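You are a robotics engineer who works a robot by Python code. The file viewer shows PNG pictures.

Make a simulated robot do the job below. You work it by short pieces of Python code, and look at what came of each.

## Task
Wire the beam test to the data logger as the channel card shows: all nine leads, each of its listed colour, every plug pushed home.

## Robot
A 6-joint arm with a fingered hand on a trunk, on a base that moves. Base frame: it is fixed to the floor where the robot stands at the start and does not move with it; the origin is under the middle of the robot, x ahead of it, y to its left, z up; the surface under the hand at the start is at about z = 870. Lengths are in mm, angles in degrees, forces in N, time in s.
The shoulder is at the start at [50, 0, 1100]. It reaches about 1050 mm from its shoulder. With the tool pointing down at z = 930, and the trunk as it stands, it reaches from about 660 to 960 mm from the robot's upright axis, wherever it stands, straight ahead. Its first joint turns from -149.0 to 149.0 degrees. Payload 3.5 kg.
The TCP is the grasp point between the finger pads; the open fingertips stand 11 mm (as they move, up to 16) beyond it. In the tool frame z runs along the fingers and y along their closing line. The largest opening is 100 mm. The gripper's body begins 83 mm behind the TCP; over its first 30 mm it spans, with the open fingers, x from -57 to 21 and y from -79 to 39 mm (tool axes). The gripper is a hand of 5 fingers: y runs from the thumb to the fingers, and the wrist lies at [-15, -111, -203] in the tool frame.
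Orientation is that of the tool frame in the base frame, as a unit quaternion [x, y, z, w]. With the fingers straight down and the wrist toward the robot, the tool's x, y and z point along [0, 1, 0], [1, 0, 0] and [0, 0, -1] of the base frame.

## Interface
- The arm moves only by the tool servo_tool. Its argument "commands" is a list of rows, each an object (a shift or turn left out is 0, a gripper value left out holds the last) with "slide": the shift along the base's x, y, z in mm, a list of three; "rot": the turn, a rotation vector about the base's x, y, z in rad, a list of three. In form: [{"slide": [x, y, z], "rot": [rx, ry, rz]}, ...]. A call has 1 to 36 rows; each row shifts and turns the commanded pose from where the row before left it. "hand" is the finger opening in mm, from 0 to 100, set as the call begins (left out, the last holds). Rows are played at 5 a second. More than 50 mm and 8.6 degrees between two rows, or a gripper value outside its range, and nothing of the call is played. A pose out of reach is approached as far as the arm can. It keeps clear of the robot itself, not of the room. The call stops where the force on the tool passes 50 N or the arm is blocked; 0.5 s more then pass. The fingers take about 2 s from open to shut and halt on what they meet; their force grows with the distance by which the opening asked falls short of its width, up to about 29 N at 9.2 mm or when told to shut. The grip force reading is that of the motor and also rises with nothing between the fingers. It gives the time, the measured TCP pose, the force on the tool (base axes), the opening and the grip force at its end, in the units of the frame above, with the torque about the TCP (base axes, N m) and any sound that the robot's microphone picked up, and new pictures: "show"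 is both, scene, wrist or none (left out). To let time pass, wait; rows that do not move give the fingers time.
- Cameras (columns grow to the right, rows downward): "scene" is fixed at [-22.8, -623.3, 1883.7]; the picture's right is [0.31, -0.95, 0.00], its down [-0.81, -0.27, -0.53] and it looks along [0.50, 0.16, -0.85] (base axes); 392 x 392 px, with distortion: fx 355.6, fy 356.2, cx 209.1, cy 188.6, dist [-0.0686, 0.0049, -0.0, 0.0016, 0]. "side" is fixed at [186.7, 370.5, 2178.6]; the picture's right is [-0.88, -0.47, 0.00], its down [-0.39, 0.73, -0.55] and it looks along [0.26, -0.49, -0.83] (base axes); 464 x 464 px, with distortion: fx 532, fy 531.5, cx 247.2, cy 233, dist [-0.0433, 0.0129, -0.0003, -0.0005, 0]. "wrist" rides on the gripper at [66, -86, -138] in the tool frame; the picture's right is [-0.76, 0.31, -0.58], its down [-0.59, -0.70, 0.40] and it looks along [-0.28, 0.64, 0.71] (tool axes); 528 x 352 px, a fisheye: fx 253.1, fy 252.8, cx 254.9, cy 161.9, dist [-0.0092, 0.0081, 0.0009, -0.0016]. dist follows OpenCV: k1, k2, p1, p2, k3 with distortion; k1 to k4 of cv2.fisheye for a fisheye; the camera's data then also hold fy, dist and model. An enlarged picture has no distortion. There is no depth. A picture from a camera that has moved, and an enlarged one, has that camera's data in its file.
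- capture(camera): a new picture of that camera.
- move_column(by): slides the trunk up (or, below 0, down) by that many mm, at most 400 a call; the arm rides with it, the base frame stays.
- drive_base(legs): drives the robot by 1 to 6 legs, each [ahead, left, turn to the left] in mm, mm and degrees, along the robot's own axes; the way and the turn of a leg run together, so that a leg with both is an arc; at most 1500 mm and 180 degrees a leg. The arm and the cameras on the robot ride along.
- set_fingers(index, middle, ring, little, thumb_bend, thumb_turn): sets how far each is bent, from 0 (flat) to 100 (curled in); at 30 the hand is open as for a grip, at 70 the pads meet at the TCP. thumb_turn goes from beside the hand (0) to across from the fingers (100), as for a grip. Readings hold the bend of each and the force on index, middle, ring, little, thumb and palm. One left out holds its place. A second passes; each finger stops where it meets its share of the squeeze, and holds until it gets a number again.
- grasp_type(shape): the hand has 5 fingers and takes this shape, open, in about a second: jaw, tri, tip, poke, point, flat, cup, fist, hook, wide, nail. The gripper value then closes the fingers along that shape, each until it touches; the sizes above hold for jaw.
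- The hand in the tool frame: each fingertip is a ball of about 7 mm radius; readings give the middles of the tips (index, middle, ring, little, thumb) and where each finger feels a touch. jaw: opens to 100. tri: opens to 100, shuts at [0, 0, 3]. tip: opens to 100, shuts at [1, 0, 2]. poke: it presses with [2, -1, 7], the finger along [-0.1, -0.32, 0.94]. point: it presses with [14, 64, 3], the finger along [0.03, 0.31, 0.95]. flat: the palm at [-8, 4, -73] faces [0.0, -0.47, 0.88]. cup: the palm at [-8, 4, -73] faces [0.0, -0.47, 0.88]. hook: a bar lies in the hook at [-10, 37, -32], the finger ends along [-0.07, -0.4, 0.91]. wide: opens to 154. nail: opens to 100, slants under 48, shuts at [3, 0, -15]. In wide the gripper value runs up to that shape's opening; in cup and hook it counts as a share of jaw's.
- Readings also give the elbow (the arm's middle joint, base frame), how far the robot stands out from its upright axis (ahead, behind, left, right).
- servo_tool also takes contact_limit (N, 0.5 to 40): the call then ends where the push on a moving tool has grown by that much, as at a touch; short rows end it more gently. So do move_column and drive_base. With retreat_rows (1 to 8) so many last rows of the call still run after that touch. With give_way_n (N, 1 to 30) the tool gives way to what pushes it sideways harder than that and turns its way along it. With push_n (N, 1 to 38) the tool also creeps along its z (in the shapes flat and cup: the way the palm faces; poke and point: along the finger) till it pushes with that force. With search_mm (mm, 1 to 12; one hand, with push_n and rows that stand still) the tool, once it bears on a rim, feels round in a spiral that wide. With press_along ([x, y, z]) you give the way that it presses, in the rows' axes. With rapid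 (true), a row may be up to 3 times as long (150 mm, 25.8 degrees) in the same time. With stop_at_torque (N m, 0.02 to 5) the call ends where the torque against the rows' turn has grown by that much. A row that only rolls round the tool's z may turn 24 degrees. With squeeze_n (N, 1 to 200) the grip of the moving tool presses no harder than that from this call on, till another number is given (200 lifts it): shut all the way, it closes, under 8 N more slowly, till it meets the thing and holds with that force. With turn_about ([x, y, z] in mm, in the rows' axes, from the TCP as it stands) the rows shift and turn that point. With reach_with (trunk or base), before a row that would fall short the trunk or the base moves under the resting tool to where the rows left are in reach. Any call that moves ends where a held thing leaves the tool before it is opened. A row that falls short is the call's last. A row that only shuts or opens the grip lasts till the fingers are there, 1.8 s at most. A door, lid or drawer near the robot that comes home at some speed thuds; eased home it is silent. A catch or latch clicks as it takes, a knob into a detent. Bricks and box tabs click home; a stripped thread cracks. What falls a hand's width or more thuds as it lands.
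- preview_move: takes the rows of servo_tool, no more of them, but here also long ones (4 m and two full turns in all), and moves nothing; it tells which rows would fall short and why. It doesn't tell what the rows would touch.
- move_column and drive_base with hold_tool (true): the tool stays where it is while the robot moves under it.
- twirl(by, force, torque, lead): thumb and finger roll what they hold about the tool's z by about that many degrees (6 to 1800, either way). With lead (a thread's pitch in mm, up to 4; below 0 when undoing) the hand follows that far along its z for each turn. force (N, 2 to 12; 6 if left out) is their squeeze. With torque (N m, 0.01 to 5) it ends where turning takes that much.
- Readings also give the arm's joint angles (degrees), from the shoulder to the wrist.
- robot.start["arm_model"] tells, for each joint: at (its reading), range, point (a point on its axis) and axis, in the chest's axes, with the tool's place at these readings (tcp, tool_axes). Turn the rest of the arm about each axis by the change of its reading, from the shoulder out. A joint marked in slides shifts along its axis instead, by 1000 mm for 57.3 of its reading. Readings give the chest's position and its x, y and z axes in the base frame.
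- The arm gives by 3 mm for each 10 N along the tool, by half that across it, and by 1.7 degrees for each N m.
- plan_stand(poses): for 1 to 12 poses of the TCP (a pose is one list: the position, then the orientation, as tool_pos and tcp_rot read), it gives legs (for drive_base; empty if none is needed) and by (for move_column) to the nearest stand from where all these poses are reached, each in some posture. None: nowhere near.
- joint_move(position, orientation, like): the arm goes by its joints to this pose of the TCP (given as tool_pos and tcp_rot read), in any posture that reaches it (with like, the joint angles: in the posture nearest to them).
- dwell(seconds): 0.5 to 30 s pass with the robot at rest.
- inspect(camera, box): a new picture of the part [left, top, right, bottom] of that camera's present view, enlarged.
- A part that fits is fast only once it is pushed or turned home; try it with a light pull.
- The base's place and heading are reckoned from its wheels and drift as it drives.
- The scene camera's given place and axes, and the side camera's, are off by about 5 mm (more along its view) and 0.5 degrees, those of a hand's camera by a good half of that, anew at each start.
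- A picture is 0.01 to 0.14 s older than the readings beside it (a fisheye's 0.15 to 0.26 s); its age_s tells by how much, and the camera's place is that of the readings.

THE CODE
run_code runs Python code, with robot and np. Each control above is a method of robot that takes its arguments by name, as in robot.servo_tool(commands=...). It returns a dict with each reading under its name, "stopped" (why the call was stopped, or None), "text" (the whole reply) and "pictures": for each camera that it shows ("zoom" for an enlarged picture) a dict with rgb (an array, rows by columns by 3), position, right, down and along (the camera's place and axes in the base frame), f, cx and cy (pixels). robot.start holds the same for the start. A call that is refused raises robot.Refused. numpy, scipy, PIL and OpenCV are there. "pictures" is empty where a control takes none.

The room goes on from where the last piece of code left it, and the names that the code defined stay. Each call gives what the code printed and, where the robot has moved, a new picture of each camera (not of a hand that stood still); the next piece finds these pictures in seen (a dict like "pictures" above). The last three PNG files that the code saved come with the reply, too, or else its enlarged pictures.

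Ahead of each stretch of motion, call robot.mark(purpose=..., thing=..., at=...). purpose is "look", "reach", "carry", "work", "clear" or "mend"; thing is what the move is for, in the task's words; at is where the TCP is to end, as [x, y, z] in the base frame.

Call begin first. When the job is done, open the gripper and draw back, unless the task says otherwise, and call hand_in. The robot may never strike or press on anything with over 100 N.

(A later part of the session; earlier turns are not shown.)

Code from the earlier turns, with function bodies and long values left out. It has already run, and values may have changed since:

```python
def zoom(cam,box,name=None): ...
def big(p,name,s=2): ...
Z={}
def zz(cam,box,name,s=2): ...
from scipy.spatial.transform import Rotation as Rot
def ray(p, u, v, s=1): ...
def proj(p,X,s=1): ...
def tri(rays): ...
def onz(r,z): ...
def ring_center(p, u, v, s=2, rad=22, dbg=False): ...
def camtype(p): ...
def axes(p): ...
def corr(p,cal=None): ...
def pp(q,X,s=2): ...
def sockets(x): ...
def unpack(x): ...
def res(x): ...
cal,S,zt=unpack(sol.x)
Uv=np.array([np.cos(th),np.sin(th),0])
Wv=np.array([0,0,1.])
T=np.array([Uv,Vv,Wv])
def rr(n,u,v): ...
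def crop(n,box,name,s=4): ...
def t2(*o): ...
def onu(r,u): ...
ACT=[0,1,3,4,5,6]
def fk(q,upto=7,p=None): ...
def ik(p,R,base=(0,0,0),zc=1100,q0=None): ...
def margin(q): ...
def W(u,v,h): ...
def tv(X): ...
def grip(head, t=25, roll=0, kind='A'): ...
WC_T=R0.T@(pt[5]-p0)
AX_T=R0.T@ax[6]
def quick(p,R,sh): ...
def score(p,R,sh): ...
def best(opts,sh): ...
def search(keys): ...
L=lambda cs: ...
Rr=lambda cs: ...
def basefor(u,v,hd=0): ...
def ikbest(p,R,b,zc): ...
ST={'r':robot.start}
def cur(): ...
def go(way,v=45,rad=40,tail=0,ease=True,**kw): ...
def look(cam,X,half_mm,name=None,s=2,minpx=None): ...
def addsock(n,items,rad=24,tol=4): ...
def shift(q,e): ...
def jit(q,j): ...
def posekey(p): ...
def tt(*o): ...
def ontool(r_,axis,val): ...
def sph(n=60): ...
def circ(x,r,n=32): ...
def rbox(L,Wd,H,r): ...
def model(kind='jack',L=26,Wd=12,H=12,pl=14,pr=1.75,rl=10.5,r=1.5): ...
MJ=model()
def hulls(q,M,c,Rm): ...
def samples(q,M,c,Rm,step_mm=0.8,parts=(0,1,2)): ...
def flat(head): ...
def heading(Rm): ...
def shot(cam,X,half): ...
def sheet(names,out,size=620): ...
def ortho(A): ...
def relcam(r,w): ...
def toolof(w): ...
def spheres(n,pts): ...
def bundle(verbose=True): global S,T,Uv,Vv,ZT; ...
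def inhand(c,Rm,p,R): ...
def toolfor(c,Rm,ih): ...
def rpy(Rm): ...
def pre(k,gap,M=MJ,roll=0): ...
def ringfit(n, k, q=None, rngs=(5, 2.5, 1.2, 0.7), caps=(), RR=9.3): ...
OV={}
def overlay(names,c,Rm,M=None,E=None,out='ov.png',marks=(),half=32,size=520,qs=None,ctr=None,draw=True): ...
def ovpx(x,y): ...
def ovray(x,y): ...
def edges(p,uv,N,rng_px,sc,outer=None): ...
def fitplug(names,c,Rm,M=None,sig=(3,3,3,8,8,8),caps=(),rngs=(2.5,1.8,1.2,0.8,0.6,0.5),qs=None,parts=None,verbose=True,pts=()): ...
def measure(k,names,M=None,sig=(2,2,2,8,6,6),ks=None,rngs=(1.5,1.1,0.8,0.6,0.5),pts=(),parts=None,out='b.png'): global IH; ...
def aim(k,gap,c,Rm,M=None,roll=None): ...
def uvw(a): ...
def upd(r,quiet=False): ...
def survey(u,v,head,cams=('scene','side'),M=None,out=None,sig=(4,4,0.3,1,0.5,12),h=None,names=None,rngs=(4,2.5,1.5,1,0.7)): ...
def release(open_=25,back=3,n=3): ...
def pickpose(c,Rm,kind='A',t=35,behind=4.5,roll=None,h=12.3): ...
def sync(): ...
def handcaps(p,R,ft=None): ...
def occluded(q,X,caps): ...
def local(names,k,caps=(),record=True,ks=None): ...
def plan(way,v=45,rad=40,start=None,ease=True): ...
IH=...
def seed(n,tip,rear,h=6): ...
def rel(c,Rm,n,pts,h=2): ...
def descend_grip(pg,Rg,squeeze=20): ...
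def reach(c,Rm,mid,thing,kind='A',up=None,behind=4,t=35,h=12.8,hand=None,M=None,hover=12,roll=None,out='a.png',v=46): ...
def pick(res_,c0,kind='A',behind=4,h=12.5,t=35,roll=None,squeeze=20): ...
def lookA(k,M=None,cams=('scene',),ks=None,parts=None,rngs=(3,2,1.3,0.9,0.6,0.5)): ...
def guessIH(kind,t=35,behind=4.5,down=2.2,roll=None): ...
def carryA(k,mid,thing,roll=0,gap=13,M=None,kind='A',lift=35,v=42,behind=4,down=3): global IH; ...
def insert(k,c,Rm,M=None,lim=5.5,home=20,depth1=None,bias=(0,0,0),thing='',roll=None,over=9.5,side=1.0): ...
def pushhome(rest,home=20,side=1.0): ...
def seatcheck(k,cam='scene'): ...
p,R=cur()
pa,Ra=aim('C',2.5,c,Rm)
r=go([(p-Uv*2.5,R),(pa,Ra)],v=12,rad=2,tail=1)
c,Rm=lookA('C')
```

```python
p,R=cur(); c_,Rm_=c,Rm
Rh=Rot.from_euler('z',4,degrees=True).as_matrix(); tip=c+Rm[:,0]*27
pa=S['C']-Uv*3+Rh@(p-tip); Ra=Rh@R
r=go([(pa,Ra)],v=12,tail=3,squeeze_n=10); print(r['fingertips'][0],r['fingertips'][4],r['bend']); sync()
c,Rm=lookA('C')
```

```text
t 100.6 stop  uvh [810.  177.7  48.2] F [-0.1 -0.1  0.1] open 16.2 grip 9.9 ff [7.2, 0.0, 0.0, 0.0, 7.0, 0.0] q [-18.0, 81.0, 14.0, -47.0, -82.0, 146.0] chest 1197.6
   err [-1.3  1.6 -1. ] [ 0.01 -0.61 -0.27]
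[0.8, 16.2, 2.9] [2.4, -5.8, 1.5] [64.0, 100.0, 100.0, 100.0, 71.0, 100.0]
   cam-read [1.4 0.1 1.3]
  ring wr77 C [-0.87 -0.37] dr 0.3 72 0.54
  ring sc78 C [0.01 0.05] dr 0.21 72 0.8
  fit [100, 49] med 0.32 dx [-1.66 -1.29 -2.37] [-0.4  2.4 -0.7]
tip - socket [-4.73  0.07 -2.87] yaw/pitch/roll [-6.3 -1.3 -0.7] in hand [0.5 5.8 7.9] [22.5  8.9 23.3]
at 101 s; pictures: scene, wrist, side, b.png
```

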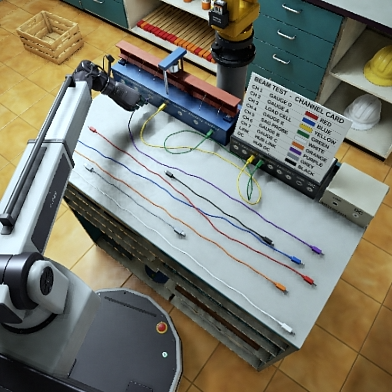

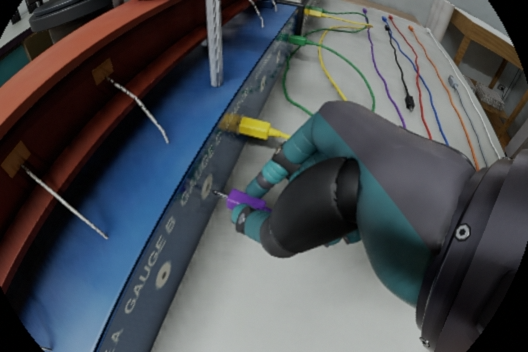

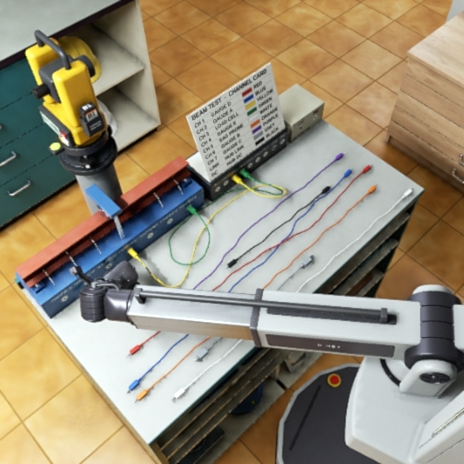

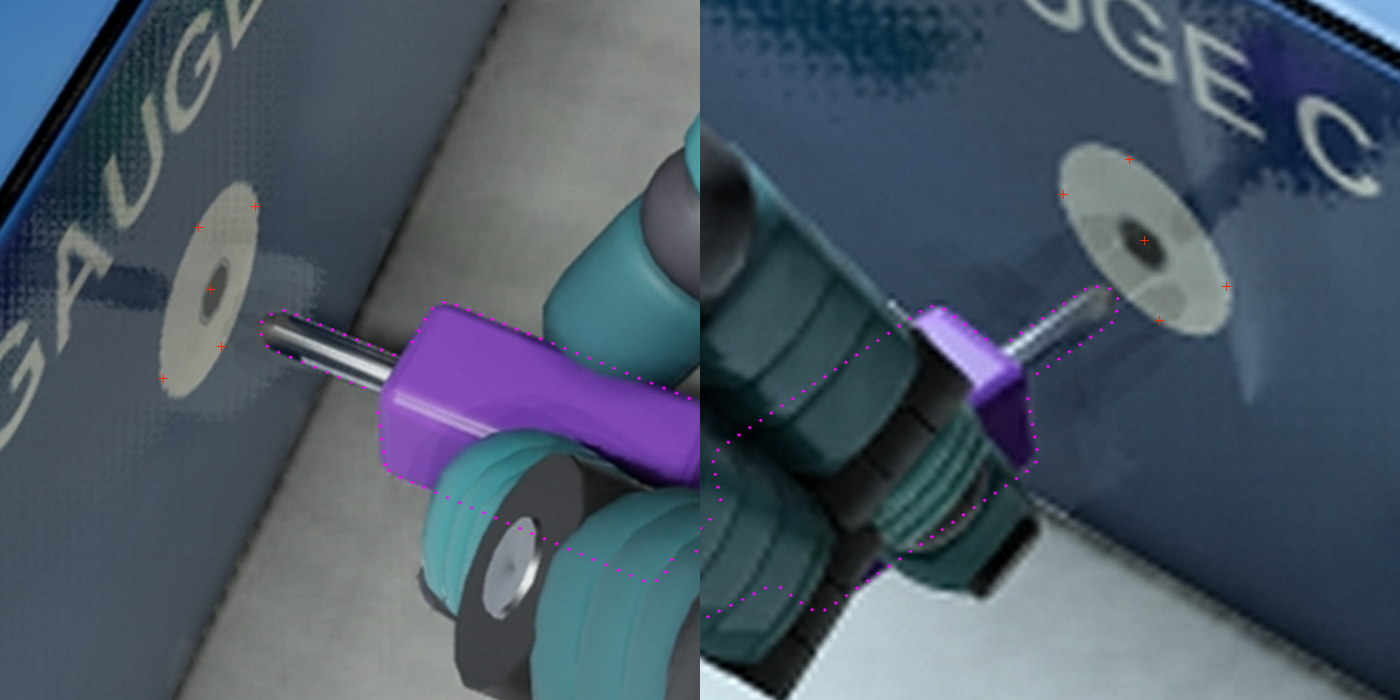

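```python
def insert(k,c,Rm,M=None,lim=5.5,home=20,depth1=None,bias=(0,0,0),thing='',roll=None,over=9.5,side=1.0,late=False):
    M=M or MJ; p,R=cur(); tip=c+Rm[:,0]*M['tip']; d=T@(S[k]-tip)+np.array(bias); depth1=depth1 or min(M['pl']*0.45,6.3)
    robot.mark(purpose='work',thing=thing or f'plug, push into {k}',at=(p+T.T@[d[0]+M['pl'],d[1],d[2]]).tolist())
    pa,Ra=aim(k,d[0],c,Rm,M,roll=roll); rv=Rot.from_matrix(Ra@R.T).as_rotvec(); s=pa-p+T.T@np.array(bias)
    s0=T.T@np.r_[0,d[1:]]; s1=s-s0; rv1=rv*0
    if late: s=s0; rv1=rv; rv=rv*0
    else: s1=s1*0
    a=max(d[0]-2,0); m=max(1,int(np.ceil(np.linalg.norm(s)/3)),int(np.ceil(np.degrees(np.linalg.norm(rv))/4)))
    rows=[{'slide':(s/m+Uv*a*0.35/m).tolist(),'rot':(rv/m).tolist()}]*m+[{'slide':(Uv*a*0.4).tolist()},{'slide':(Uv*a*0.25).tolist()}]
    rest=d[0]-a+depth1; n=max(int(np.ceil(rest/2.2)),4); rows+=[{'slide':(Uv*rest/n).tolist()}]*(n-2)+[{'slide':(Uv*rest/n+s1/2).tolist(),'rot':(rv1/2).tolist()}]*2
    r=upd(robot.servo_tool(commands=rows,contact_limit=lim)); F=T@np.array(r['force']); print(r['fingertips'][0],r['fingertips'][4])
    if r['stopped'] or -F[0]>lim-0.7: print('NOT IN'); return r
    return pushhome(M['pl']-depth1+over,home,side)
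r=insert('C',c,Rm,thing='purple plug, push into GAUGE C',late=True); seatcheck('C')
```

```text
t 102.4 stop  uvh [818.5 172.4  50.3] F [-1.5 -0.3  0.6] open 16.4 grip 10.3 ff [8.0, 0.0, 0.0, 0.1, 7.2, 0.0] q [-17.0, 81.0, 14.0, -48.0, -76.0, 141.0] chest 1197.6
[2.0, 17.3, 3.3] [2.4, -5.8, 1.5]
t 104.2 stop  uvh [832.6 174.1  52. ] F [-16.2  -1.5   1. ] open 15.2 grip 28.5 ff [26.5, 0.0, 0.1, 0.0, 25.2, 0.0] q [-17.0, 81.0, 14.0, -48.0, -76.0, 141.0] chest 1198.6
  >> heard: snap
   cam-read [-1.6  0.3  1.3]
at 104 s; pictures: scene, wrist, side, a.png
```

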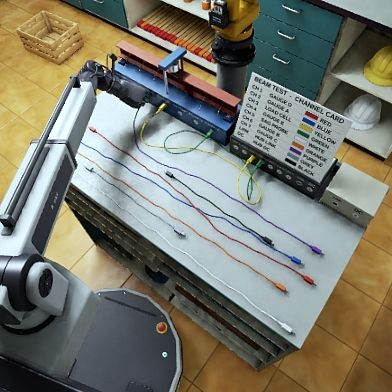

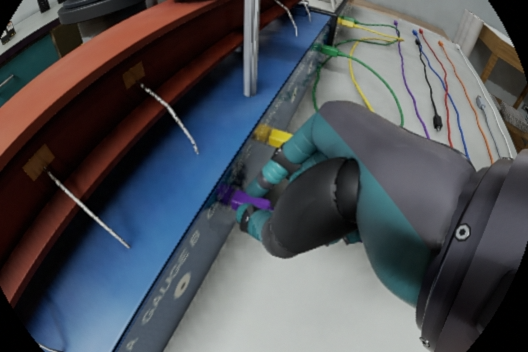

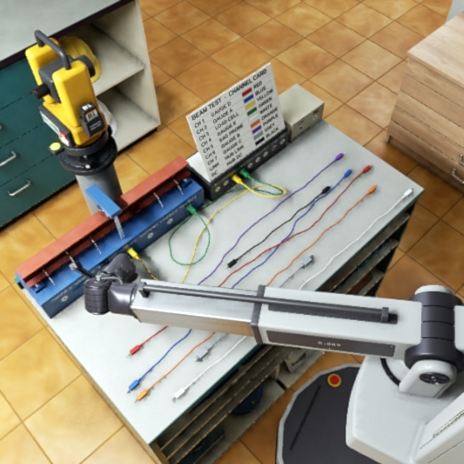

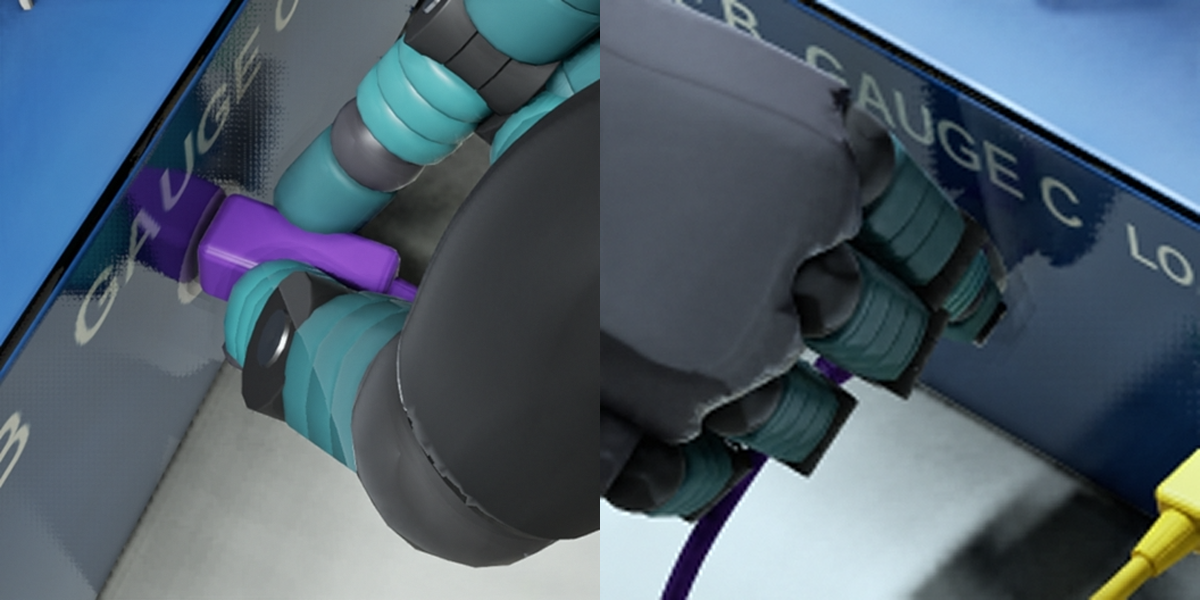

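```python
n=shot('scene',W(640,-580,0),150); big(Z[n],'c.png')
cP,RP=survey(688,-621,-92,out='b.png',sig=(6,6,0.3,1,0.5,12),rngs=(7,4,2.5,1.5,1,0.7))
pg,Rg=pickpose(cP,RP,'A')
BASE=(0.0,-172.5,0.0)
q=ikbest(pg,Rg,BASE,1198); print(q,margin(q),tv(pg+Rg@WC_T))
q=ikbest(pg+[0,0,60],Rg,BASE,1198); print(q,margin(q))
```

```text
fit [207, 163] med 0.24 dx [ 2.69  0.09 -0.23] [ 2.6 -0.2  1.9]
plug [ 688.  -623.7    5.8] [-90.1   0.2   2.6]
[ 44.24  78.82   0.    17.41 -42.08 -99.71 167.4 ] 4.600049593367032 [ 791.68 -488.12  175.52]
[  44.24   83.17    0.     16.86  -42.67 -102.93  164.4 ] 7.45339457057946
at 104 s; pictures: c.png, b.png
```

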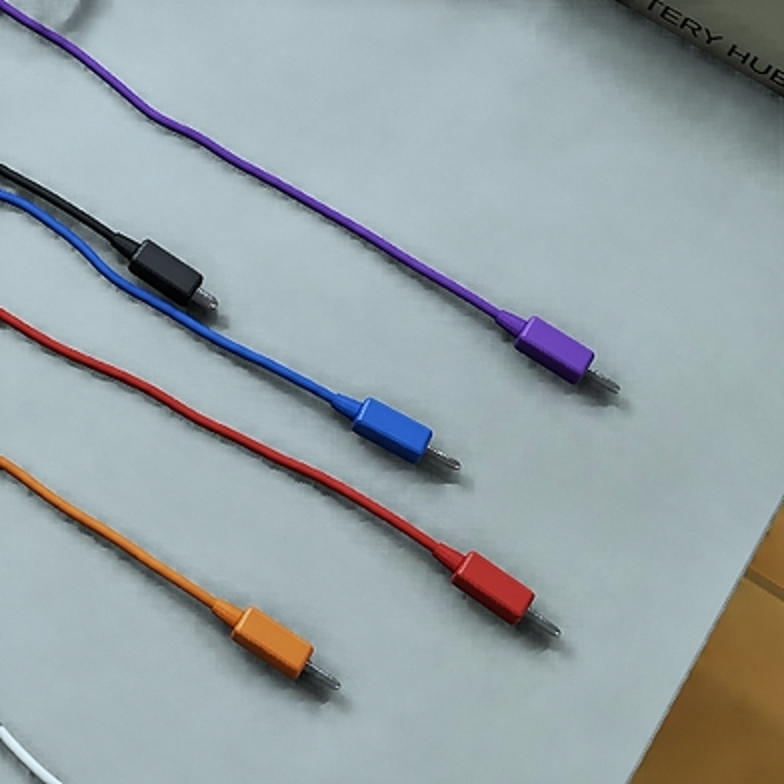

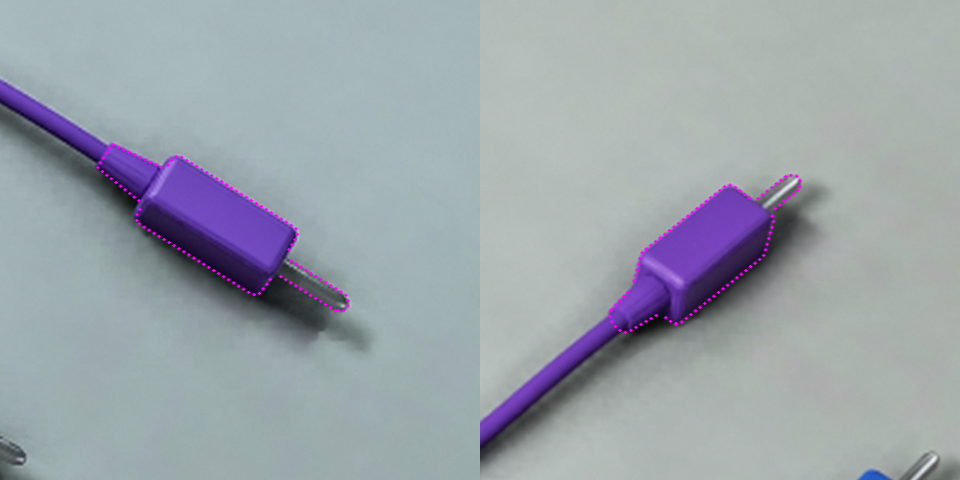

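```python
def wall(X):
    u,v,h=tv(X); d=[h]
    if -545<v<-190: d.append((840-u) if h<88 else ((850+(h-89)*0.36-u)*0.94 if h<320 else 500))
    elif -190<=v<380:
        d.append(max(848-u,h-84)); d.append(max(880-u,h-175))
        d.append(max(844-u,h-240,abs(v-98)-16))
    elif -725<v<=-545: d.append(max(840-u,h-85))
    return min(d)
HP=[([66,-86,-138],20),([10,28,-78],12),([-45,24,-72],11),([-45,11,-49],9),([5,32,-35],9),([0,-30,-85],24),([-15,-60,-135],42)]
def check(rows,start=None):
    p,R=start or cur(); q=np.array(ST['r']['joint angles'],float); worst=(99,0,None); cl=(999,0,None)
    for i,w in enumerate(rows):
        p=p+w['slide']; R=Rot.from_rotvec(w.get('rot',[0,0,0])).as_matrix()@R
        q,e=ik(p,R,BASE,ST['r']['chest position'][2],q); m=margin(q)
        if m<worst[0]: worst=(round(float(m),1),i,q[ACT].round().tolist())
        wc=p+R@WC_T; sh=np.array([BASE[0]+50.5,BASE[1],ST['r']['chest position'][2]]); a=np.cross(wc-sh,R@AX_T); a/=np.linalg.norm(a)
        pts=[(p+R@np.array(x,float),r_) for x,r_ in HP]+[(wc+a*s,40) for s in(-45,0,45)]
        for j,(X,r_) in enumerate(pts):
            d=wall(X)-r_
            if d<cl[0]: cl=(round(float(d),1),i,j)
    print('   check margin',worst,'clear',cl); return worst[0],cl[0]
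def reach(c,Rm,mid,thing,kind='A',up=None,behind=4,t=35,h=12.8,hand=None,M=None,hover=12,roll=None,out='a.png',v=46):
    p,R=cur(); pg,Rg=pickpose(c,Rm,kind,t=t,behind=behind,h=h,roll=roll)
    up=Wv*50-Uv*10 if up is None else up
    way=[(p+up,R)]+mid+[(pg+[0,0,hover+45],Rg),(pg+[0,0,hover],Rg)]
    m,cl=check(plan(way,v,50))
    if m<1 or cl<3: raise Exception('path')
    robot.mark(purpose='reach',thing=thing,at=pg.tolist())
    r=go(way,v=v,rad=50,tail=1,**({} if hand is None else {'hand':hand})); sync()
    n1=shot('wrist',c,50)
    return survey(*tv(c)[:2],heading(Rm)[0],names=[n1],out=out,rngs=(3,2,1.2,0.8,0.6),M=M)
r=release(24,4,3)
res_=reach(cP,RP,[(W(745,-100,135),grip(-8,33,3)),(W(700,-450,125),grip(-55,33,3))],'purple lead, right plug',t=33)
n3=shot('side',W(740,100,30),200); big(Z[n3],'b.png')
```

```text
t 105.3 stop  uvh [834.  173.   50.6] F [-0.2  0.3 -0.2] open 21.8 grip 0.1 ff [0.0, 0.1, 0.0, 0.0, 0.0, 0.0] q [-17.0, 81.0, 14.0, -48.0, -76.0, 141.0] chest 1197.6
   check margin (5.7, 24, [45.0, 80.0, 17.0, -41.0, -101.0, 165.0]) clear (15.1, 0, 4)
t 111.4 stop  uvh [ 686.7 -615.7   25.6] F [-0.1  0.4 -0.1] open 28.9 grip 0.0 ff [0.0, 0.0, 0.0, 0.2, 0.1, 0.0] q [44.0, 80.0, 17.0, -41.0, -101.0, 165.0] chest 1198.2
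   err [-1.9  1.5  0.8] [-0.16 -0.04  0.04]
   cam-read [ 0.7 -0.2  1.9]
  fit [142] med 0.22 dx [-1.25 -0.94 -0.07] [-1.   0.1 -0. ]
plug [ 687.1 -622.4    5.9] [-90.1  -0.1  -1. ]
at 111 s; pictures: scene, wrist, side, a.png, b.png
```

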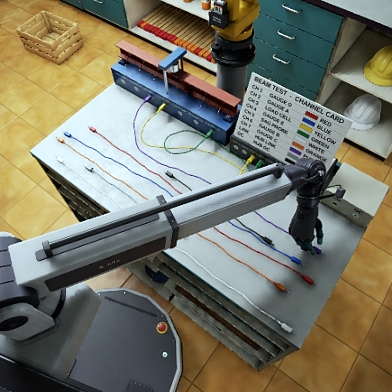

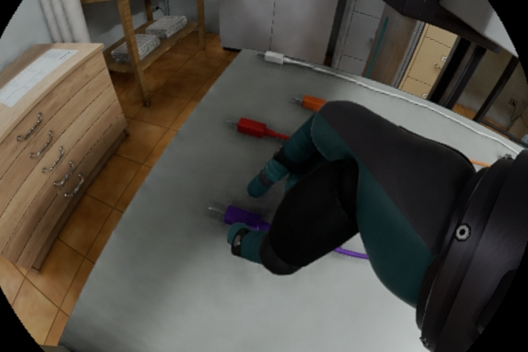

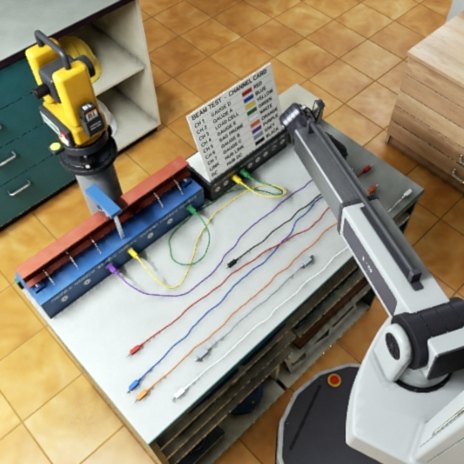

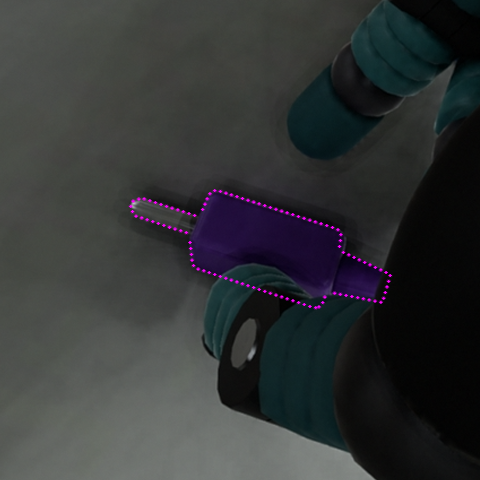

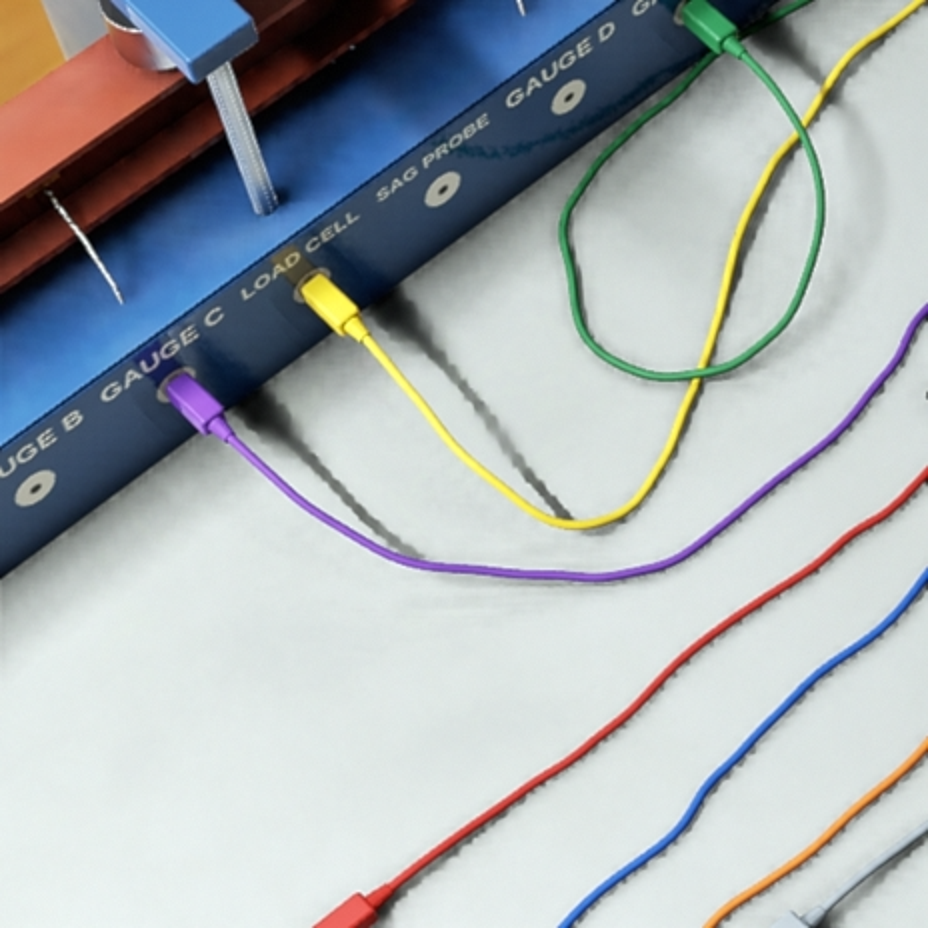

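```python
def carryA(k,mid,thing,roll=0,gap=11,M=None,kind='A',lift=35,v=42,behind=4,down=3,t=35):
    global IH
    M=M or MJ; p,R=cur(); IH=guessIH(kind,t=t,behind=behind,down=down)
    pe,Re=pre(k,gap,M=M,roll=roll)
    way=[(p+[0,0,lift],R)]+mid+[(pe-Uv*20+[0,0,10],Re),(pe,Re)]
    m,cl=check(plan(way+[(pe+Uv*(gap+17),Re)],v,50))
    if m<1 or cl<3: raise Exception('path')
    robot.mark(purpose='carry',thing=thing,at=pe.tolist())
    r=go(way,v=v,rad=50,tail=1); print(r.get('touch'),r['fingertips'][0],r['fingertips'][4])
    sync(); IH=guessIH(kind,t=t,behind=behind,down=down); return r
if pick(res_,cP,t=33,squeeze=10):
    carryA('CH7',[(W(720,-560,100),grip(-50,33,-5))],'purple lead, to CH 7',roll=-22,t=33)
    c,Rm=lookA('CH7')
```

```text
t 113.1 stop stopped in row 4: the force on the tool changed by as much a uvh [ 688.1 -619.1   11.7] F [-0.2  0.2  1.7] open 28.1 grip 0.1 ff [1.0, 0.0, 0.0, 0.0, 0.0, 0.0] q [45.0, 79.0, 18.0, -41.0, -100.0, 166.0] chest 1198.2
   err [ 0.1 -2.7 -1.8] [-0.06 -0.08  0.18]
t 114.4 stop  uvh [ 688.4 -619.1   11.4] F [ 0.  -1.  -0.1] open 14.3 grip 9.3 ff [0.1, 0.0, 0.1, 0.0, 0.2, 0.0] q [45.0, 79.0, 18.0, -41.0, -100.0, 166.0] chest 1198.1
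t 115.3 stop  uvh [ 688.4 -619.2   11.3] F [ 0.4 -0.2 -0.7] open 16.0 grip 4.2 ff [2.8, 0.0, 0.1, 0.1, 2.9, 0.0] q [45.0, 79.0, 18.0, -41.0, -100.0, 166.0] chest 1198.2
[[1.3, 10.8, 3.0], None, None, None, [1.1, -2.4, 1.8]] [0.7, 16.1, 3.0] [0.0, -8.3, 2.2]
   check margin (5.5, 0, [45.0, 80.0, 17.0, -41.0, -100.0, 165.0]) clear (28.1, 0, 3)
t 119.5 stop  uvh [ 795.1 -421.1   48.7] F [0.2 1.1 0.3] open 15.7 grip 4.3 ff [3.2, 0.0, 0.0, 0.0, 3.3, 0.0] q [29.0, 74.0, 7.0, -69.0, -48.0, 123.0] chest 1198.0
   err [-0.6  4.5  0.1] [ 0.03  0.01 -0.46]
[[1.0, 11.2, 3.5], None, None, None, [1.7, -0.9, 1.5]] [0.7, 16.1, 3.0] [0.7, -6.4, 2.7]
   cam-read [ 1.5 -0.3  0.3]
  ring wr86 CH7 [-2.42  0.04] dr 0.45 72 1.34
  ring sc87 CH7 [0.07 0.13] dr 0.27 72 0.09
  fit [97, 10] med 0.26 dx [-2.79 -1.45 -0.99] [-2.4 -3.1  1.3]
tip - socket [-12.57   2.52   1.33] yaw/pitch/roll [  2.    2.3 -24.2] in hand [-0.4  6.5  6.8] [22.9  5.8 20.3]
at 119 s; pictures: scene, wrist, side, b.png
```

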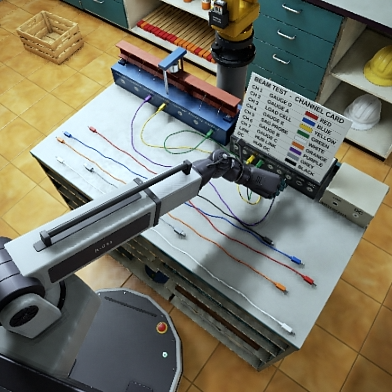

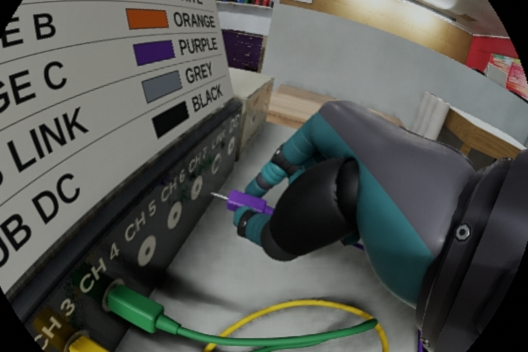

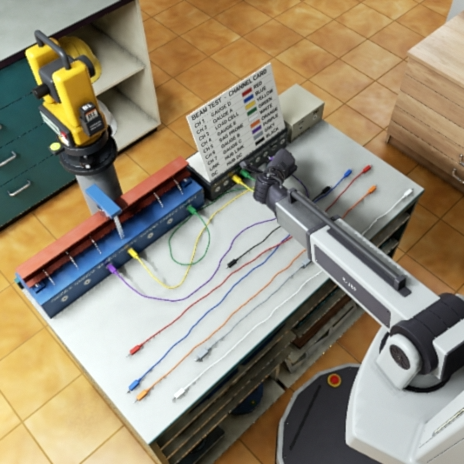

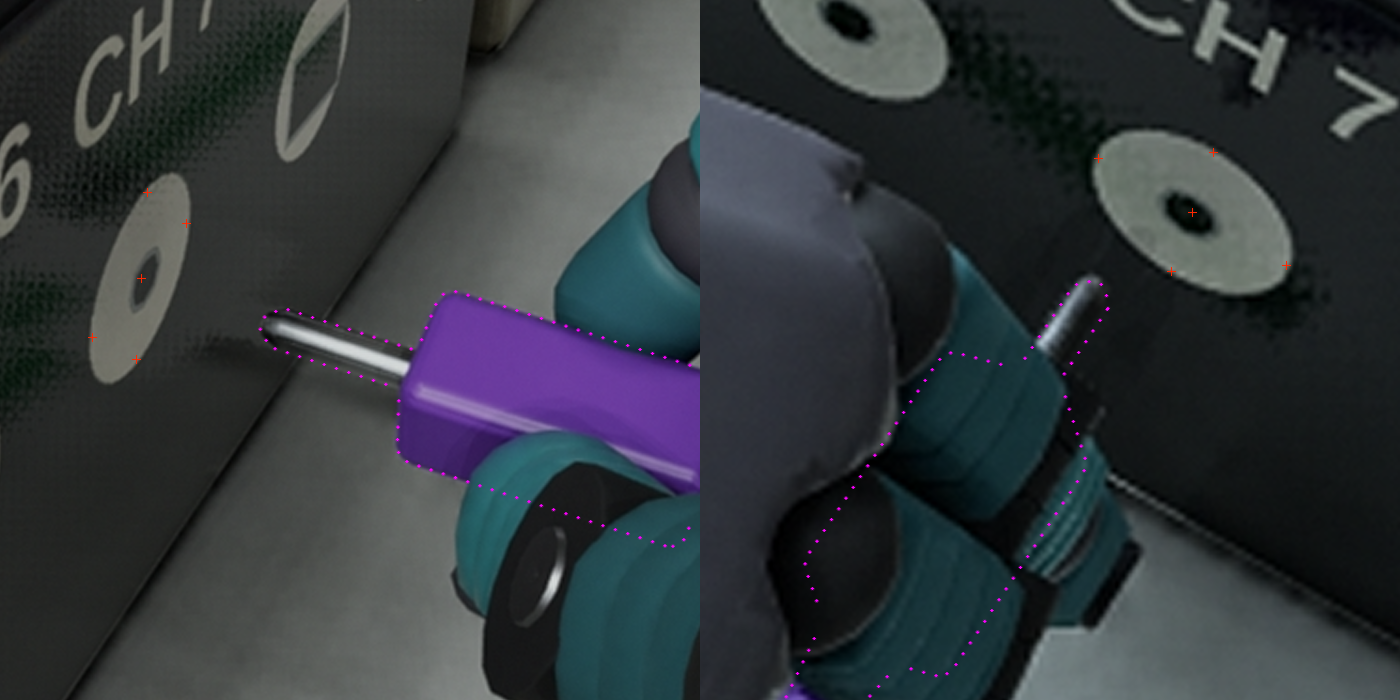

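```python
def near(k,c,Rm,gap=3,M=None,roll=None,**kw):
    pa,Ra=aim(k,gap,c,Rm,M,roll=roll); r=go([(pa,Ra)],v=12,tail=1,**kw); print(r['fingertips'][0],r['fingertips'][4]); sync()
near('CH7',c,Rm,3.5)
c,Rm=lookA('CH7')
```

```text
t 121.1 stop  uvh [ 805.2 -424.4   46.9] F [-0.8  0.6  0.2] open 15.7 grip 4.6 ff [3.2, 0.0, 0.0, 0.0, 3.2, 0.1] q [29.0, 75.0, 8.0, -67.0, -51.0, 121.0] chest 1198.0
   err [-0.8 -1.6 -1.9] [-0.03 -0.45  0.15]
[0.7, 16.1, 3.0] [0.7, -6.4, 2.7]
   cam-read [-1.2 -1.2 -0.2]
  ring wr88 CH7 [1.31 0.01] dr 0.06 72 0.45
  ring sc89 CH7 [0.07 0.14] dr 0.27 72 0.68
  fit [109, 6] med 0.19 dx [ 3.5   1.   -0.42] [-0.1  1.3 -1. ]
tip - socket [-1.9  -2.55 -3.15] yaw/pitch/roll [ -1.2  -0.5 -24.3] in hand [2.3 5.5 9. ] [25.4  5.2 23. ]
at 121 s; pictures: scene, wrist, side, b.png
```

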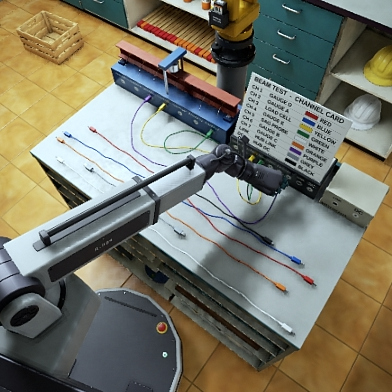

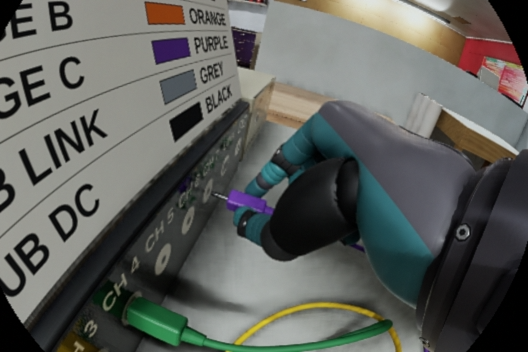

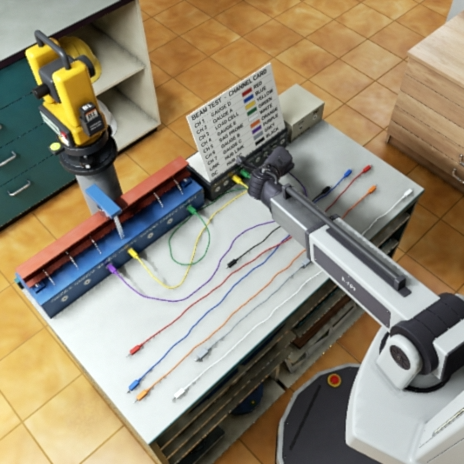

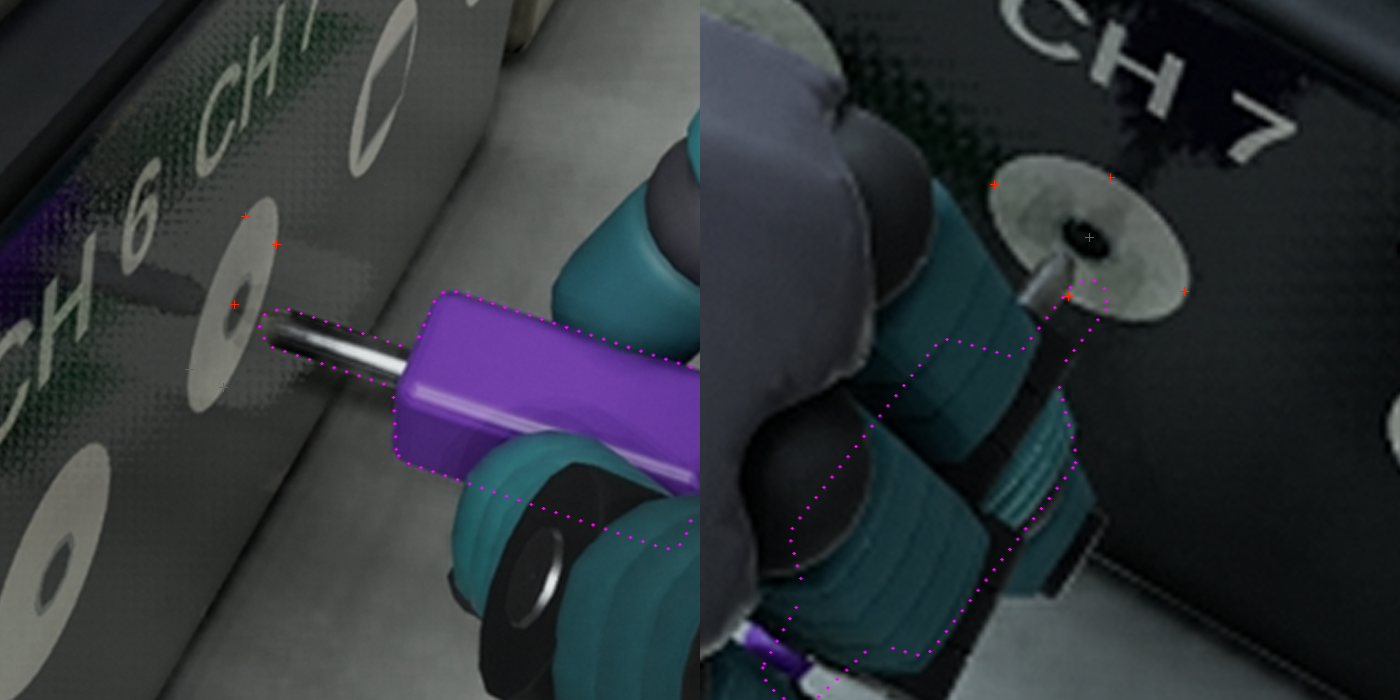

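```python
def refit(k,*tips,M=None,ks=None,sig=(3,3,3,6,3,3)):
    M=M or MJ; ns=list(OV['names']); pts=[(ovpx(*t),[M['tip'],0,0],0.15) for t in tips]
    return measure(k,ns,M=M,pts=pts,sig=sig,rngs=(0.9,0.7,0.5),ks=ks)
c,Rm=refit('CH7',(262,325),(1067,256))
```

```text
ring wr88 CH7 [1.31 0.01] dr 0.06 72 0.45
  ring sc89 CH7 [0.07 0.14] dr 0.27 72 0.68
  fit [124, 13] med 0.2 dx [-0.83  1.77  3.63] [-3.7 -0.2 -0. ]
tip - socket [-2.65  0.59 -0.49] yaw/pitch/roll [ -1.1  -0.3 -28. ] in hand [3.4 3.4 5.6] [26.5  3.1 19.5]
at 121 s; pictures: b.png
```

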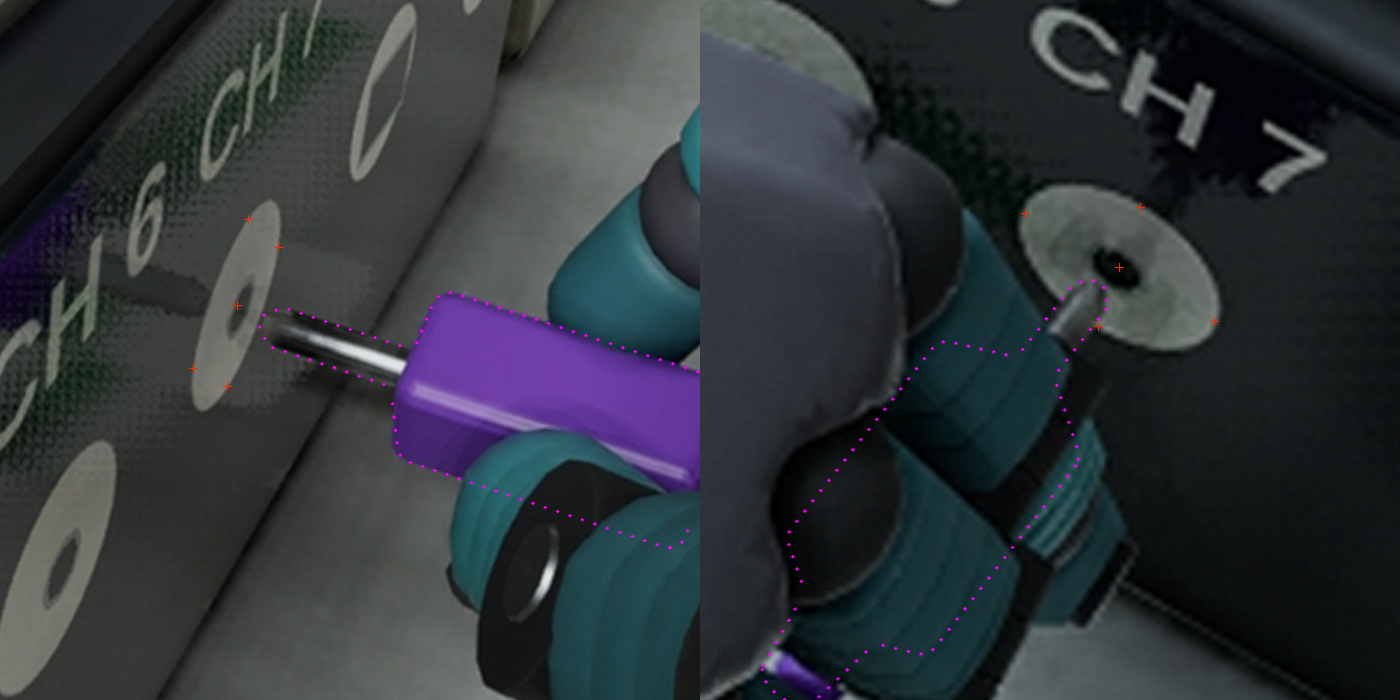

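```python
r=insert('CH7',c,Rm,thing='purple plug, push into CH 7',late=True); seatcheck('CH7')
n=shot('scene',W(640,-300,0),300); big(Z[n],'c.png')
n=shot('side',W(640,-150,0),200); big(Z[n],'b.png')
```

```text
t 123.0 stop  uvh [ 813.6 -426.2   48.9] F [-3.6  0.5  1.2] open 13.2 grip 8.5 ff [3.8, 0.0, 0.0, 0.0, 3.7, 0.0] q [29.0, 75.0, 8.0, -67.0, -50.0, 120.0] chest 1198.0
[0.7, 16.1, 3.0] [0.8, -7.1, 2.1]
t 125.2 stop stopped in row 7: the force on the tool changed by as much a uvh [ 822.9 -425.9   49.8] F [-7.2  1.2  2.4] open 12.2 grip 29.0 ff [27.1, 0.0, 0.1, 0.0, 28.1, 0.0] q [29.0, 76.0, 9.0, -67.0, -51.0, 120.0] chest 1197.9
   cam-read [ 1.1 -0.3 -0.2]
at 125 s; pictures: scene, wrist, side, a.png, c.png, b.png
```

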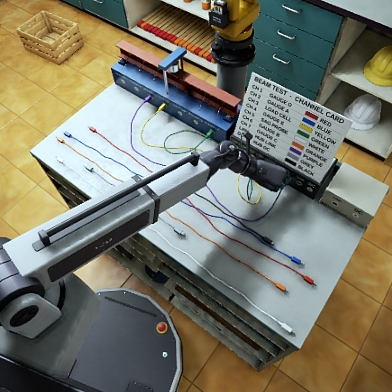

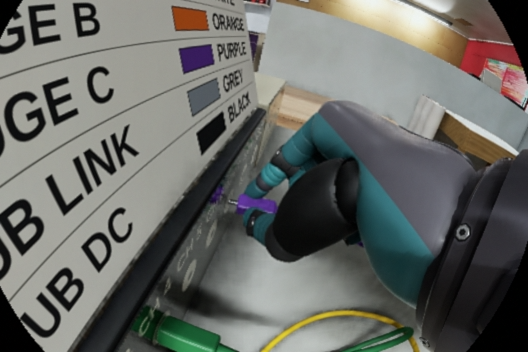

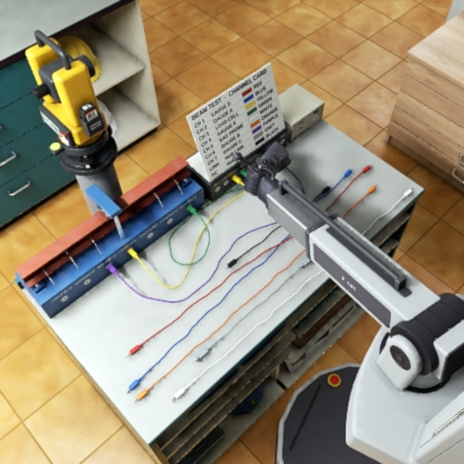

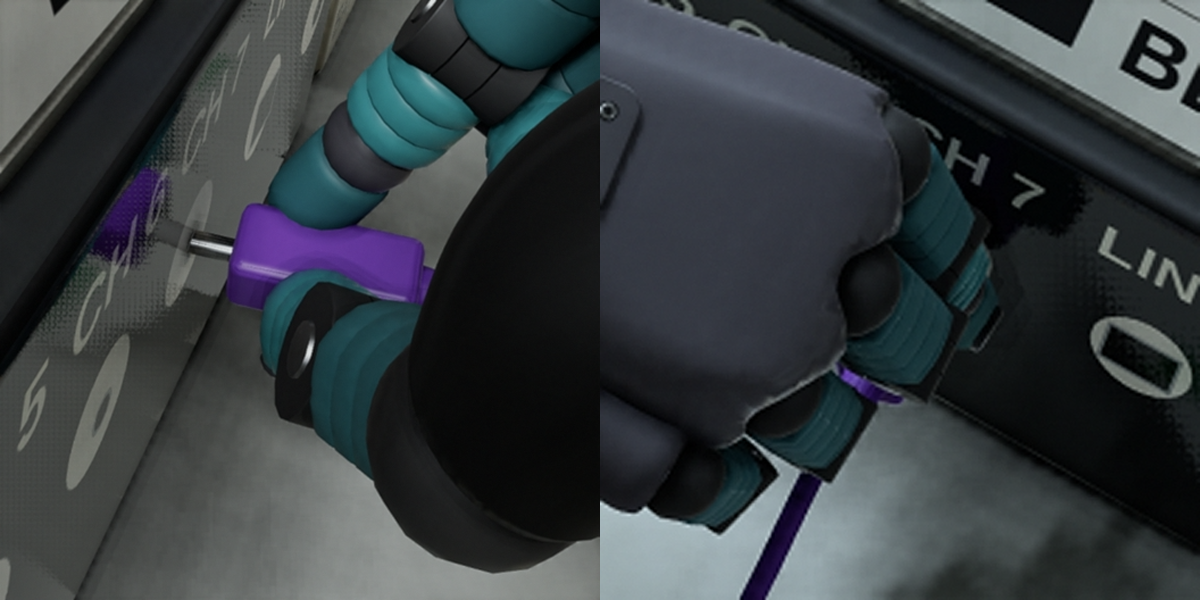

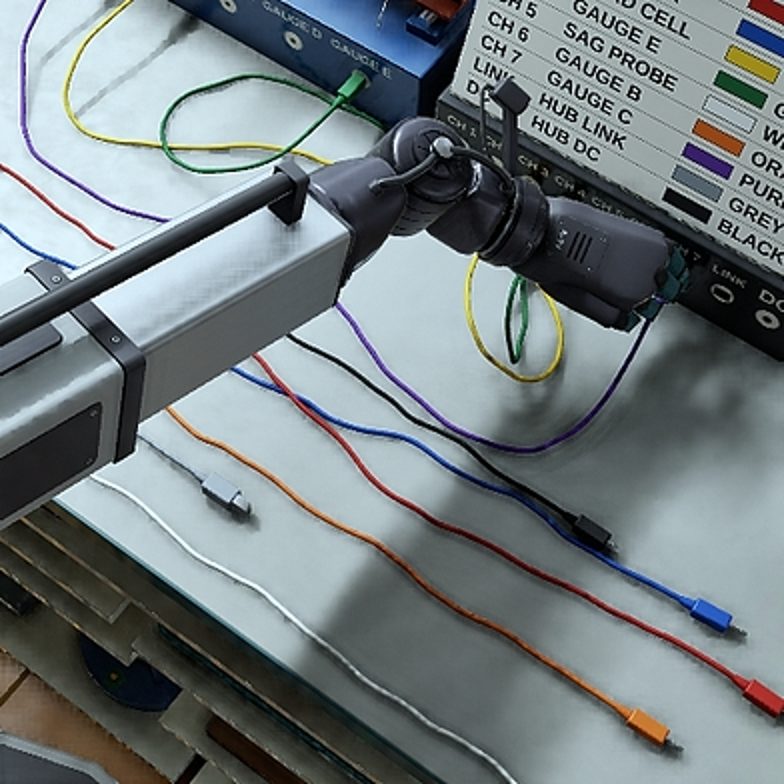

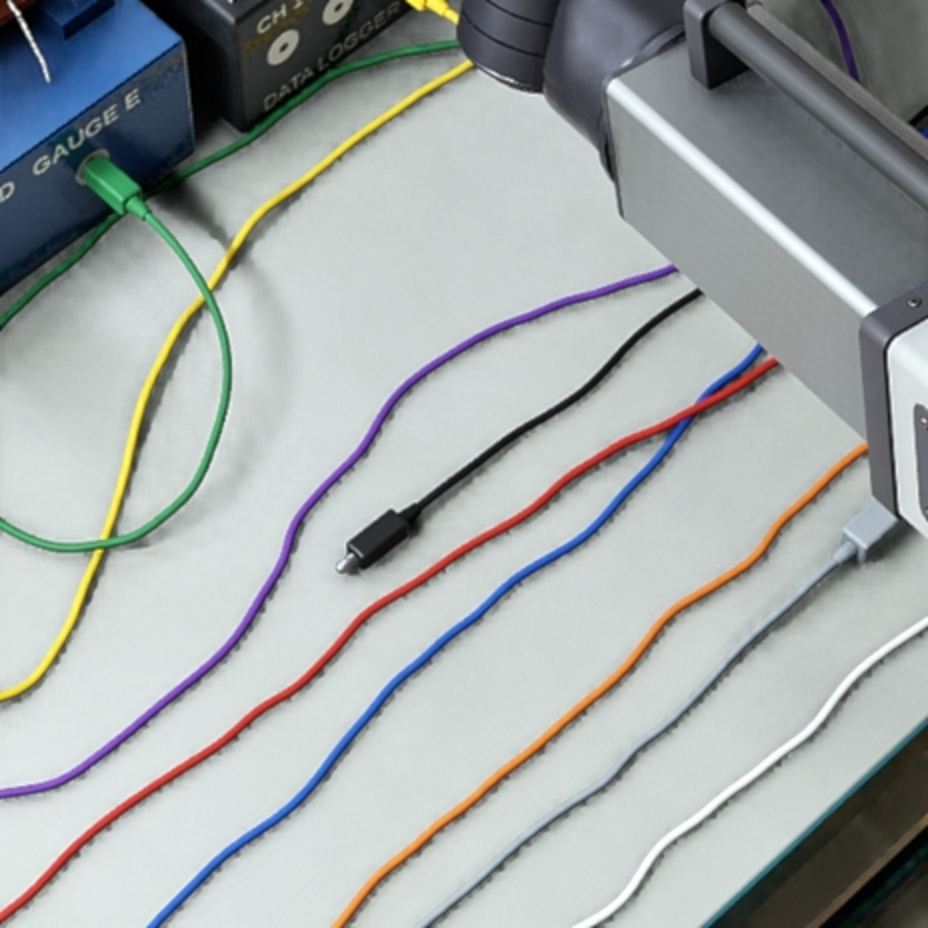

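```python
print(ST['r']['text'])
def stuck(k,out_mm,roll,refs,M=None):
    M=M or MJ; p,R=cur(); n1=shot('wrist',S[k]-Uv*18,48); qs=local([n1],k,ks={n1:refs},record=False)
    Rm0=flat(0)@Rot.from_euler('x',roll,degrees=True).as_matrix(); c0=S[k]-Uv*(M['L']/2+out_mm)
    q=qs[n1]; caps=handcaps(p,R)
    # pivot about the hole's mouth
    Mm=dict(M); off=M['L']/2+out_mm; Mm['parts']=[P_-[off,0,0] for P_ in M['parts']]
    c2,Rm2,_=fitplug([n1],S[k],Rm0,M=Mm,sig=(2.5,0.25,0.25,8,6,6),caps=caps,qs=qs,parts={n1:(0,2)},rngs=(2.5,1.8,1.2,0.8,0.5))
    c2=c2-Rm2[:,0]*off
    print('out',round(float(-(T@(c2-S[k]))[0]-M['L']/2),1),T@(c2-S[k]),rpy(Rm2),inhand(c2,Rm2,p,R)[0]); overlay([n1],c2,Rm2,M,out='a.png',size=800,half=34,qs=qs)
    return c2,Rm2
c2,Rm2=stuck('CH7',7,-26,['CH6'])
```

```text
time_s: 125.2
tool_pos: [650.3, -660.0, 919.8]
tcp_rot: [0.945, -0.115, 0.231, 0.201]
force: [-6.5, 3.4, 2.4]
moment: [0.02, -0.03, -0.12]
opening: 12.2
gripper_force: 29.0
shape: tip
bend: [64.0, 100.0, 100.0, 100.0, 70.0, 100.0]
finger forces: [27.1, 0.0, 0.1, 0.0, 28.1, 0.0]
fingertips: [[1.4, 14.4, 2.3], [-7.3, -15.6, -49.6], [-23.1, -18.7, -54.5], [-31.7, -17.5, -62.2], [-6.5, -4.2, -0.2]]
touch: [[0.3, 11.0, 3.5], -, -, -, [-5.3, -1.1, 1.6]]
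joint angles: [28.7, 75.7, 0.0, 9.1, -66.9, -50.9, 119.8]
elbow: [507.4, -421.8, 1064.4]
joints allow a turn about the tool's z of: [90.0, -200.0]
trunk travel left (down, up): [-693.0, 17.0]
robot x, y, heading: [5.9, -172.5, -0.1]
stands out: [697.0, 310.0, 310.0, 511.0]
chest position: [-1.7, -173.4, 1197.9]
chest axes: [[1.0, 0.0, 0.0015], [0.0, 1.0, -0.0003], [-0.0015, 0.0003, 1.0]]
stopped in row 7: the force on the tool changed by as much as was asked; the commanded pose now lies on the row's line, as far along as the tool got
  ring wr94 CH6 [-1.62 -1.03] dr 0.26 72 1.51
  fit [57] med 0.16 dx [-0.02  0.03  0.03] [-3.1  1.   5.2]
out 6.9 [-19.93  -1.4    1.15] [  4.1  -3.3 -28.9] [-6.38  4.87  2.16]
at 125 s; pictures: a.png
```

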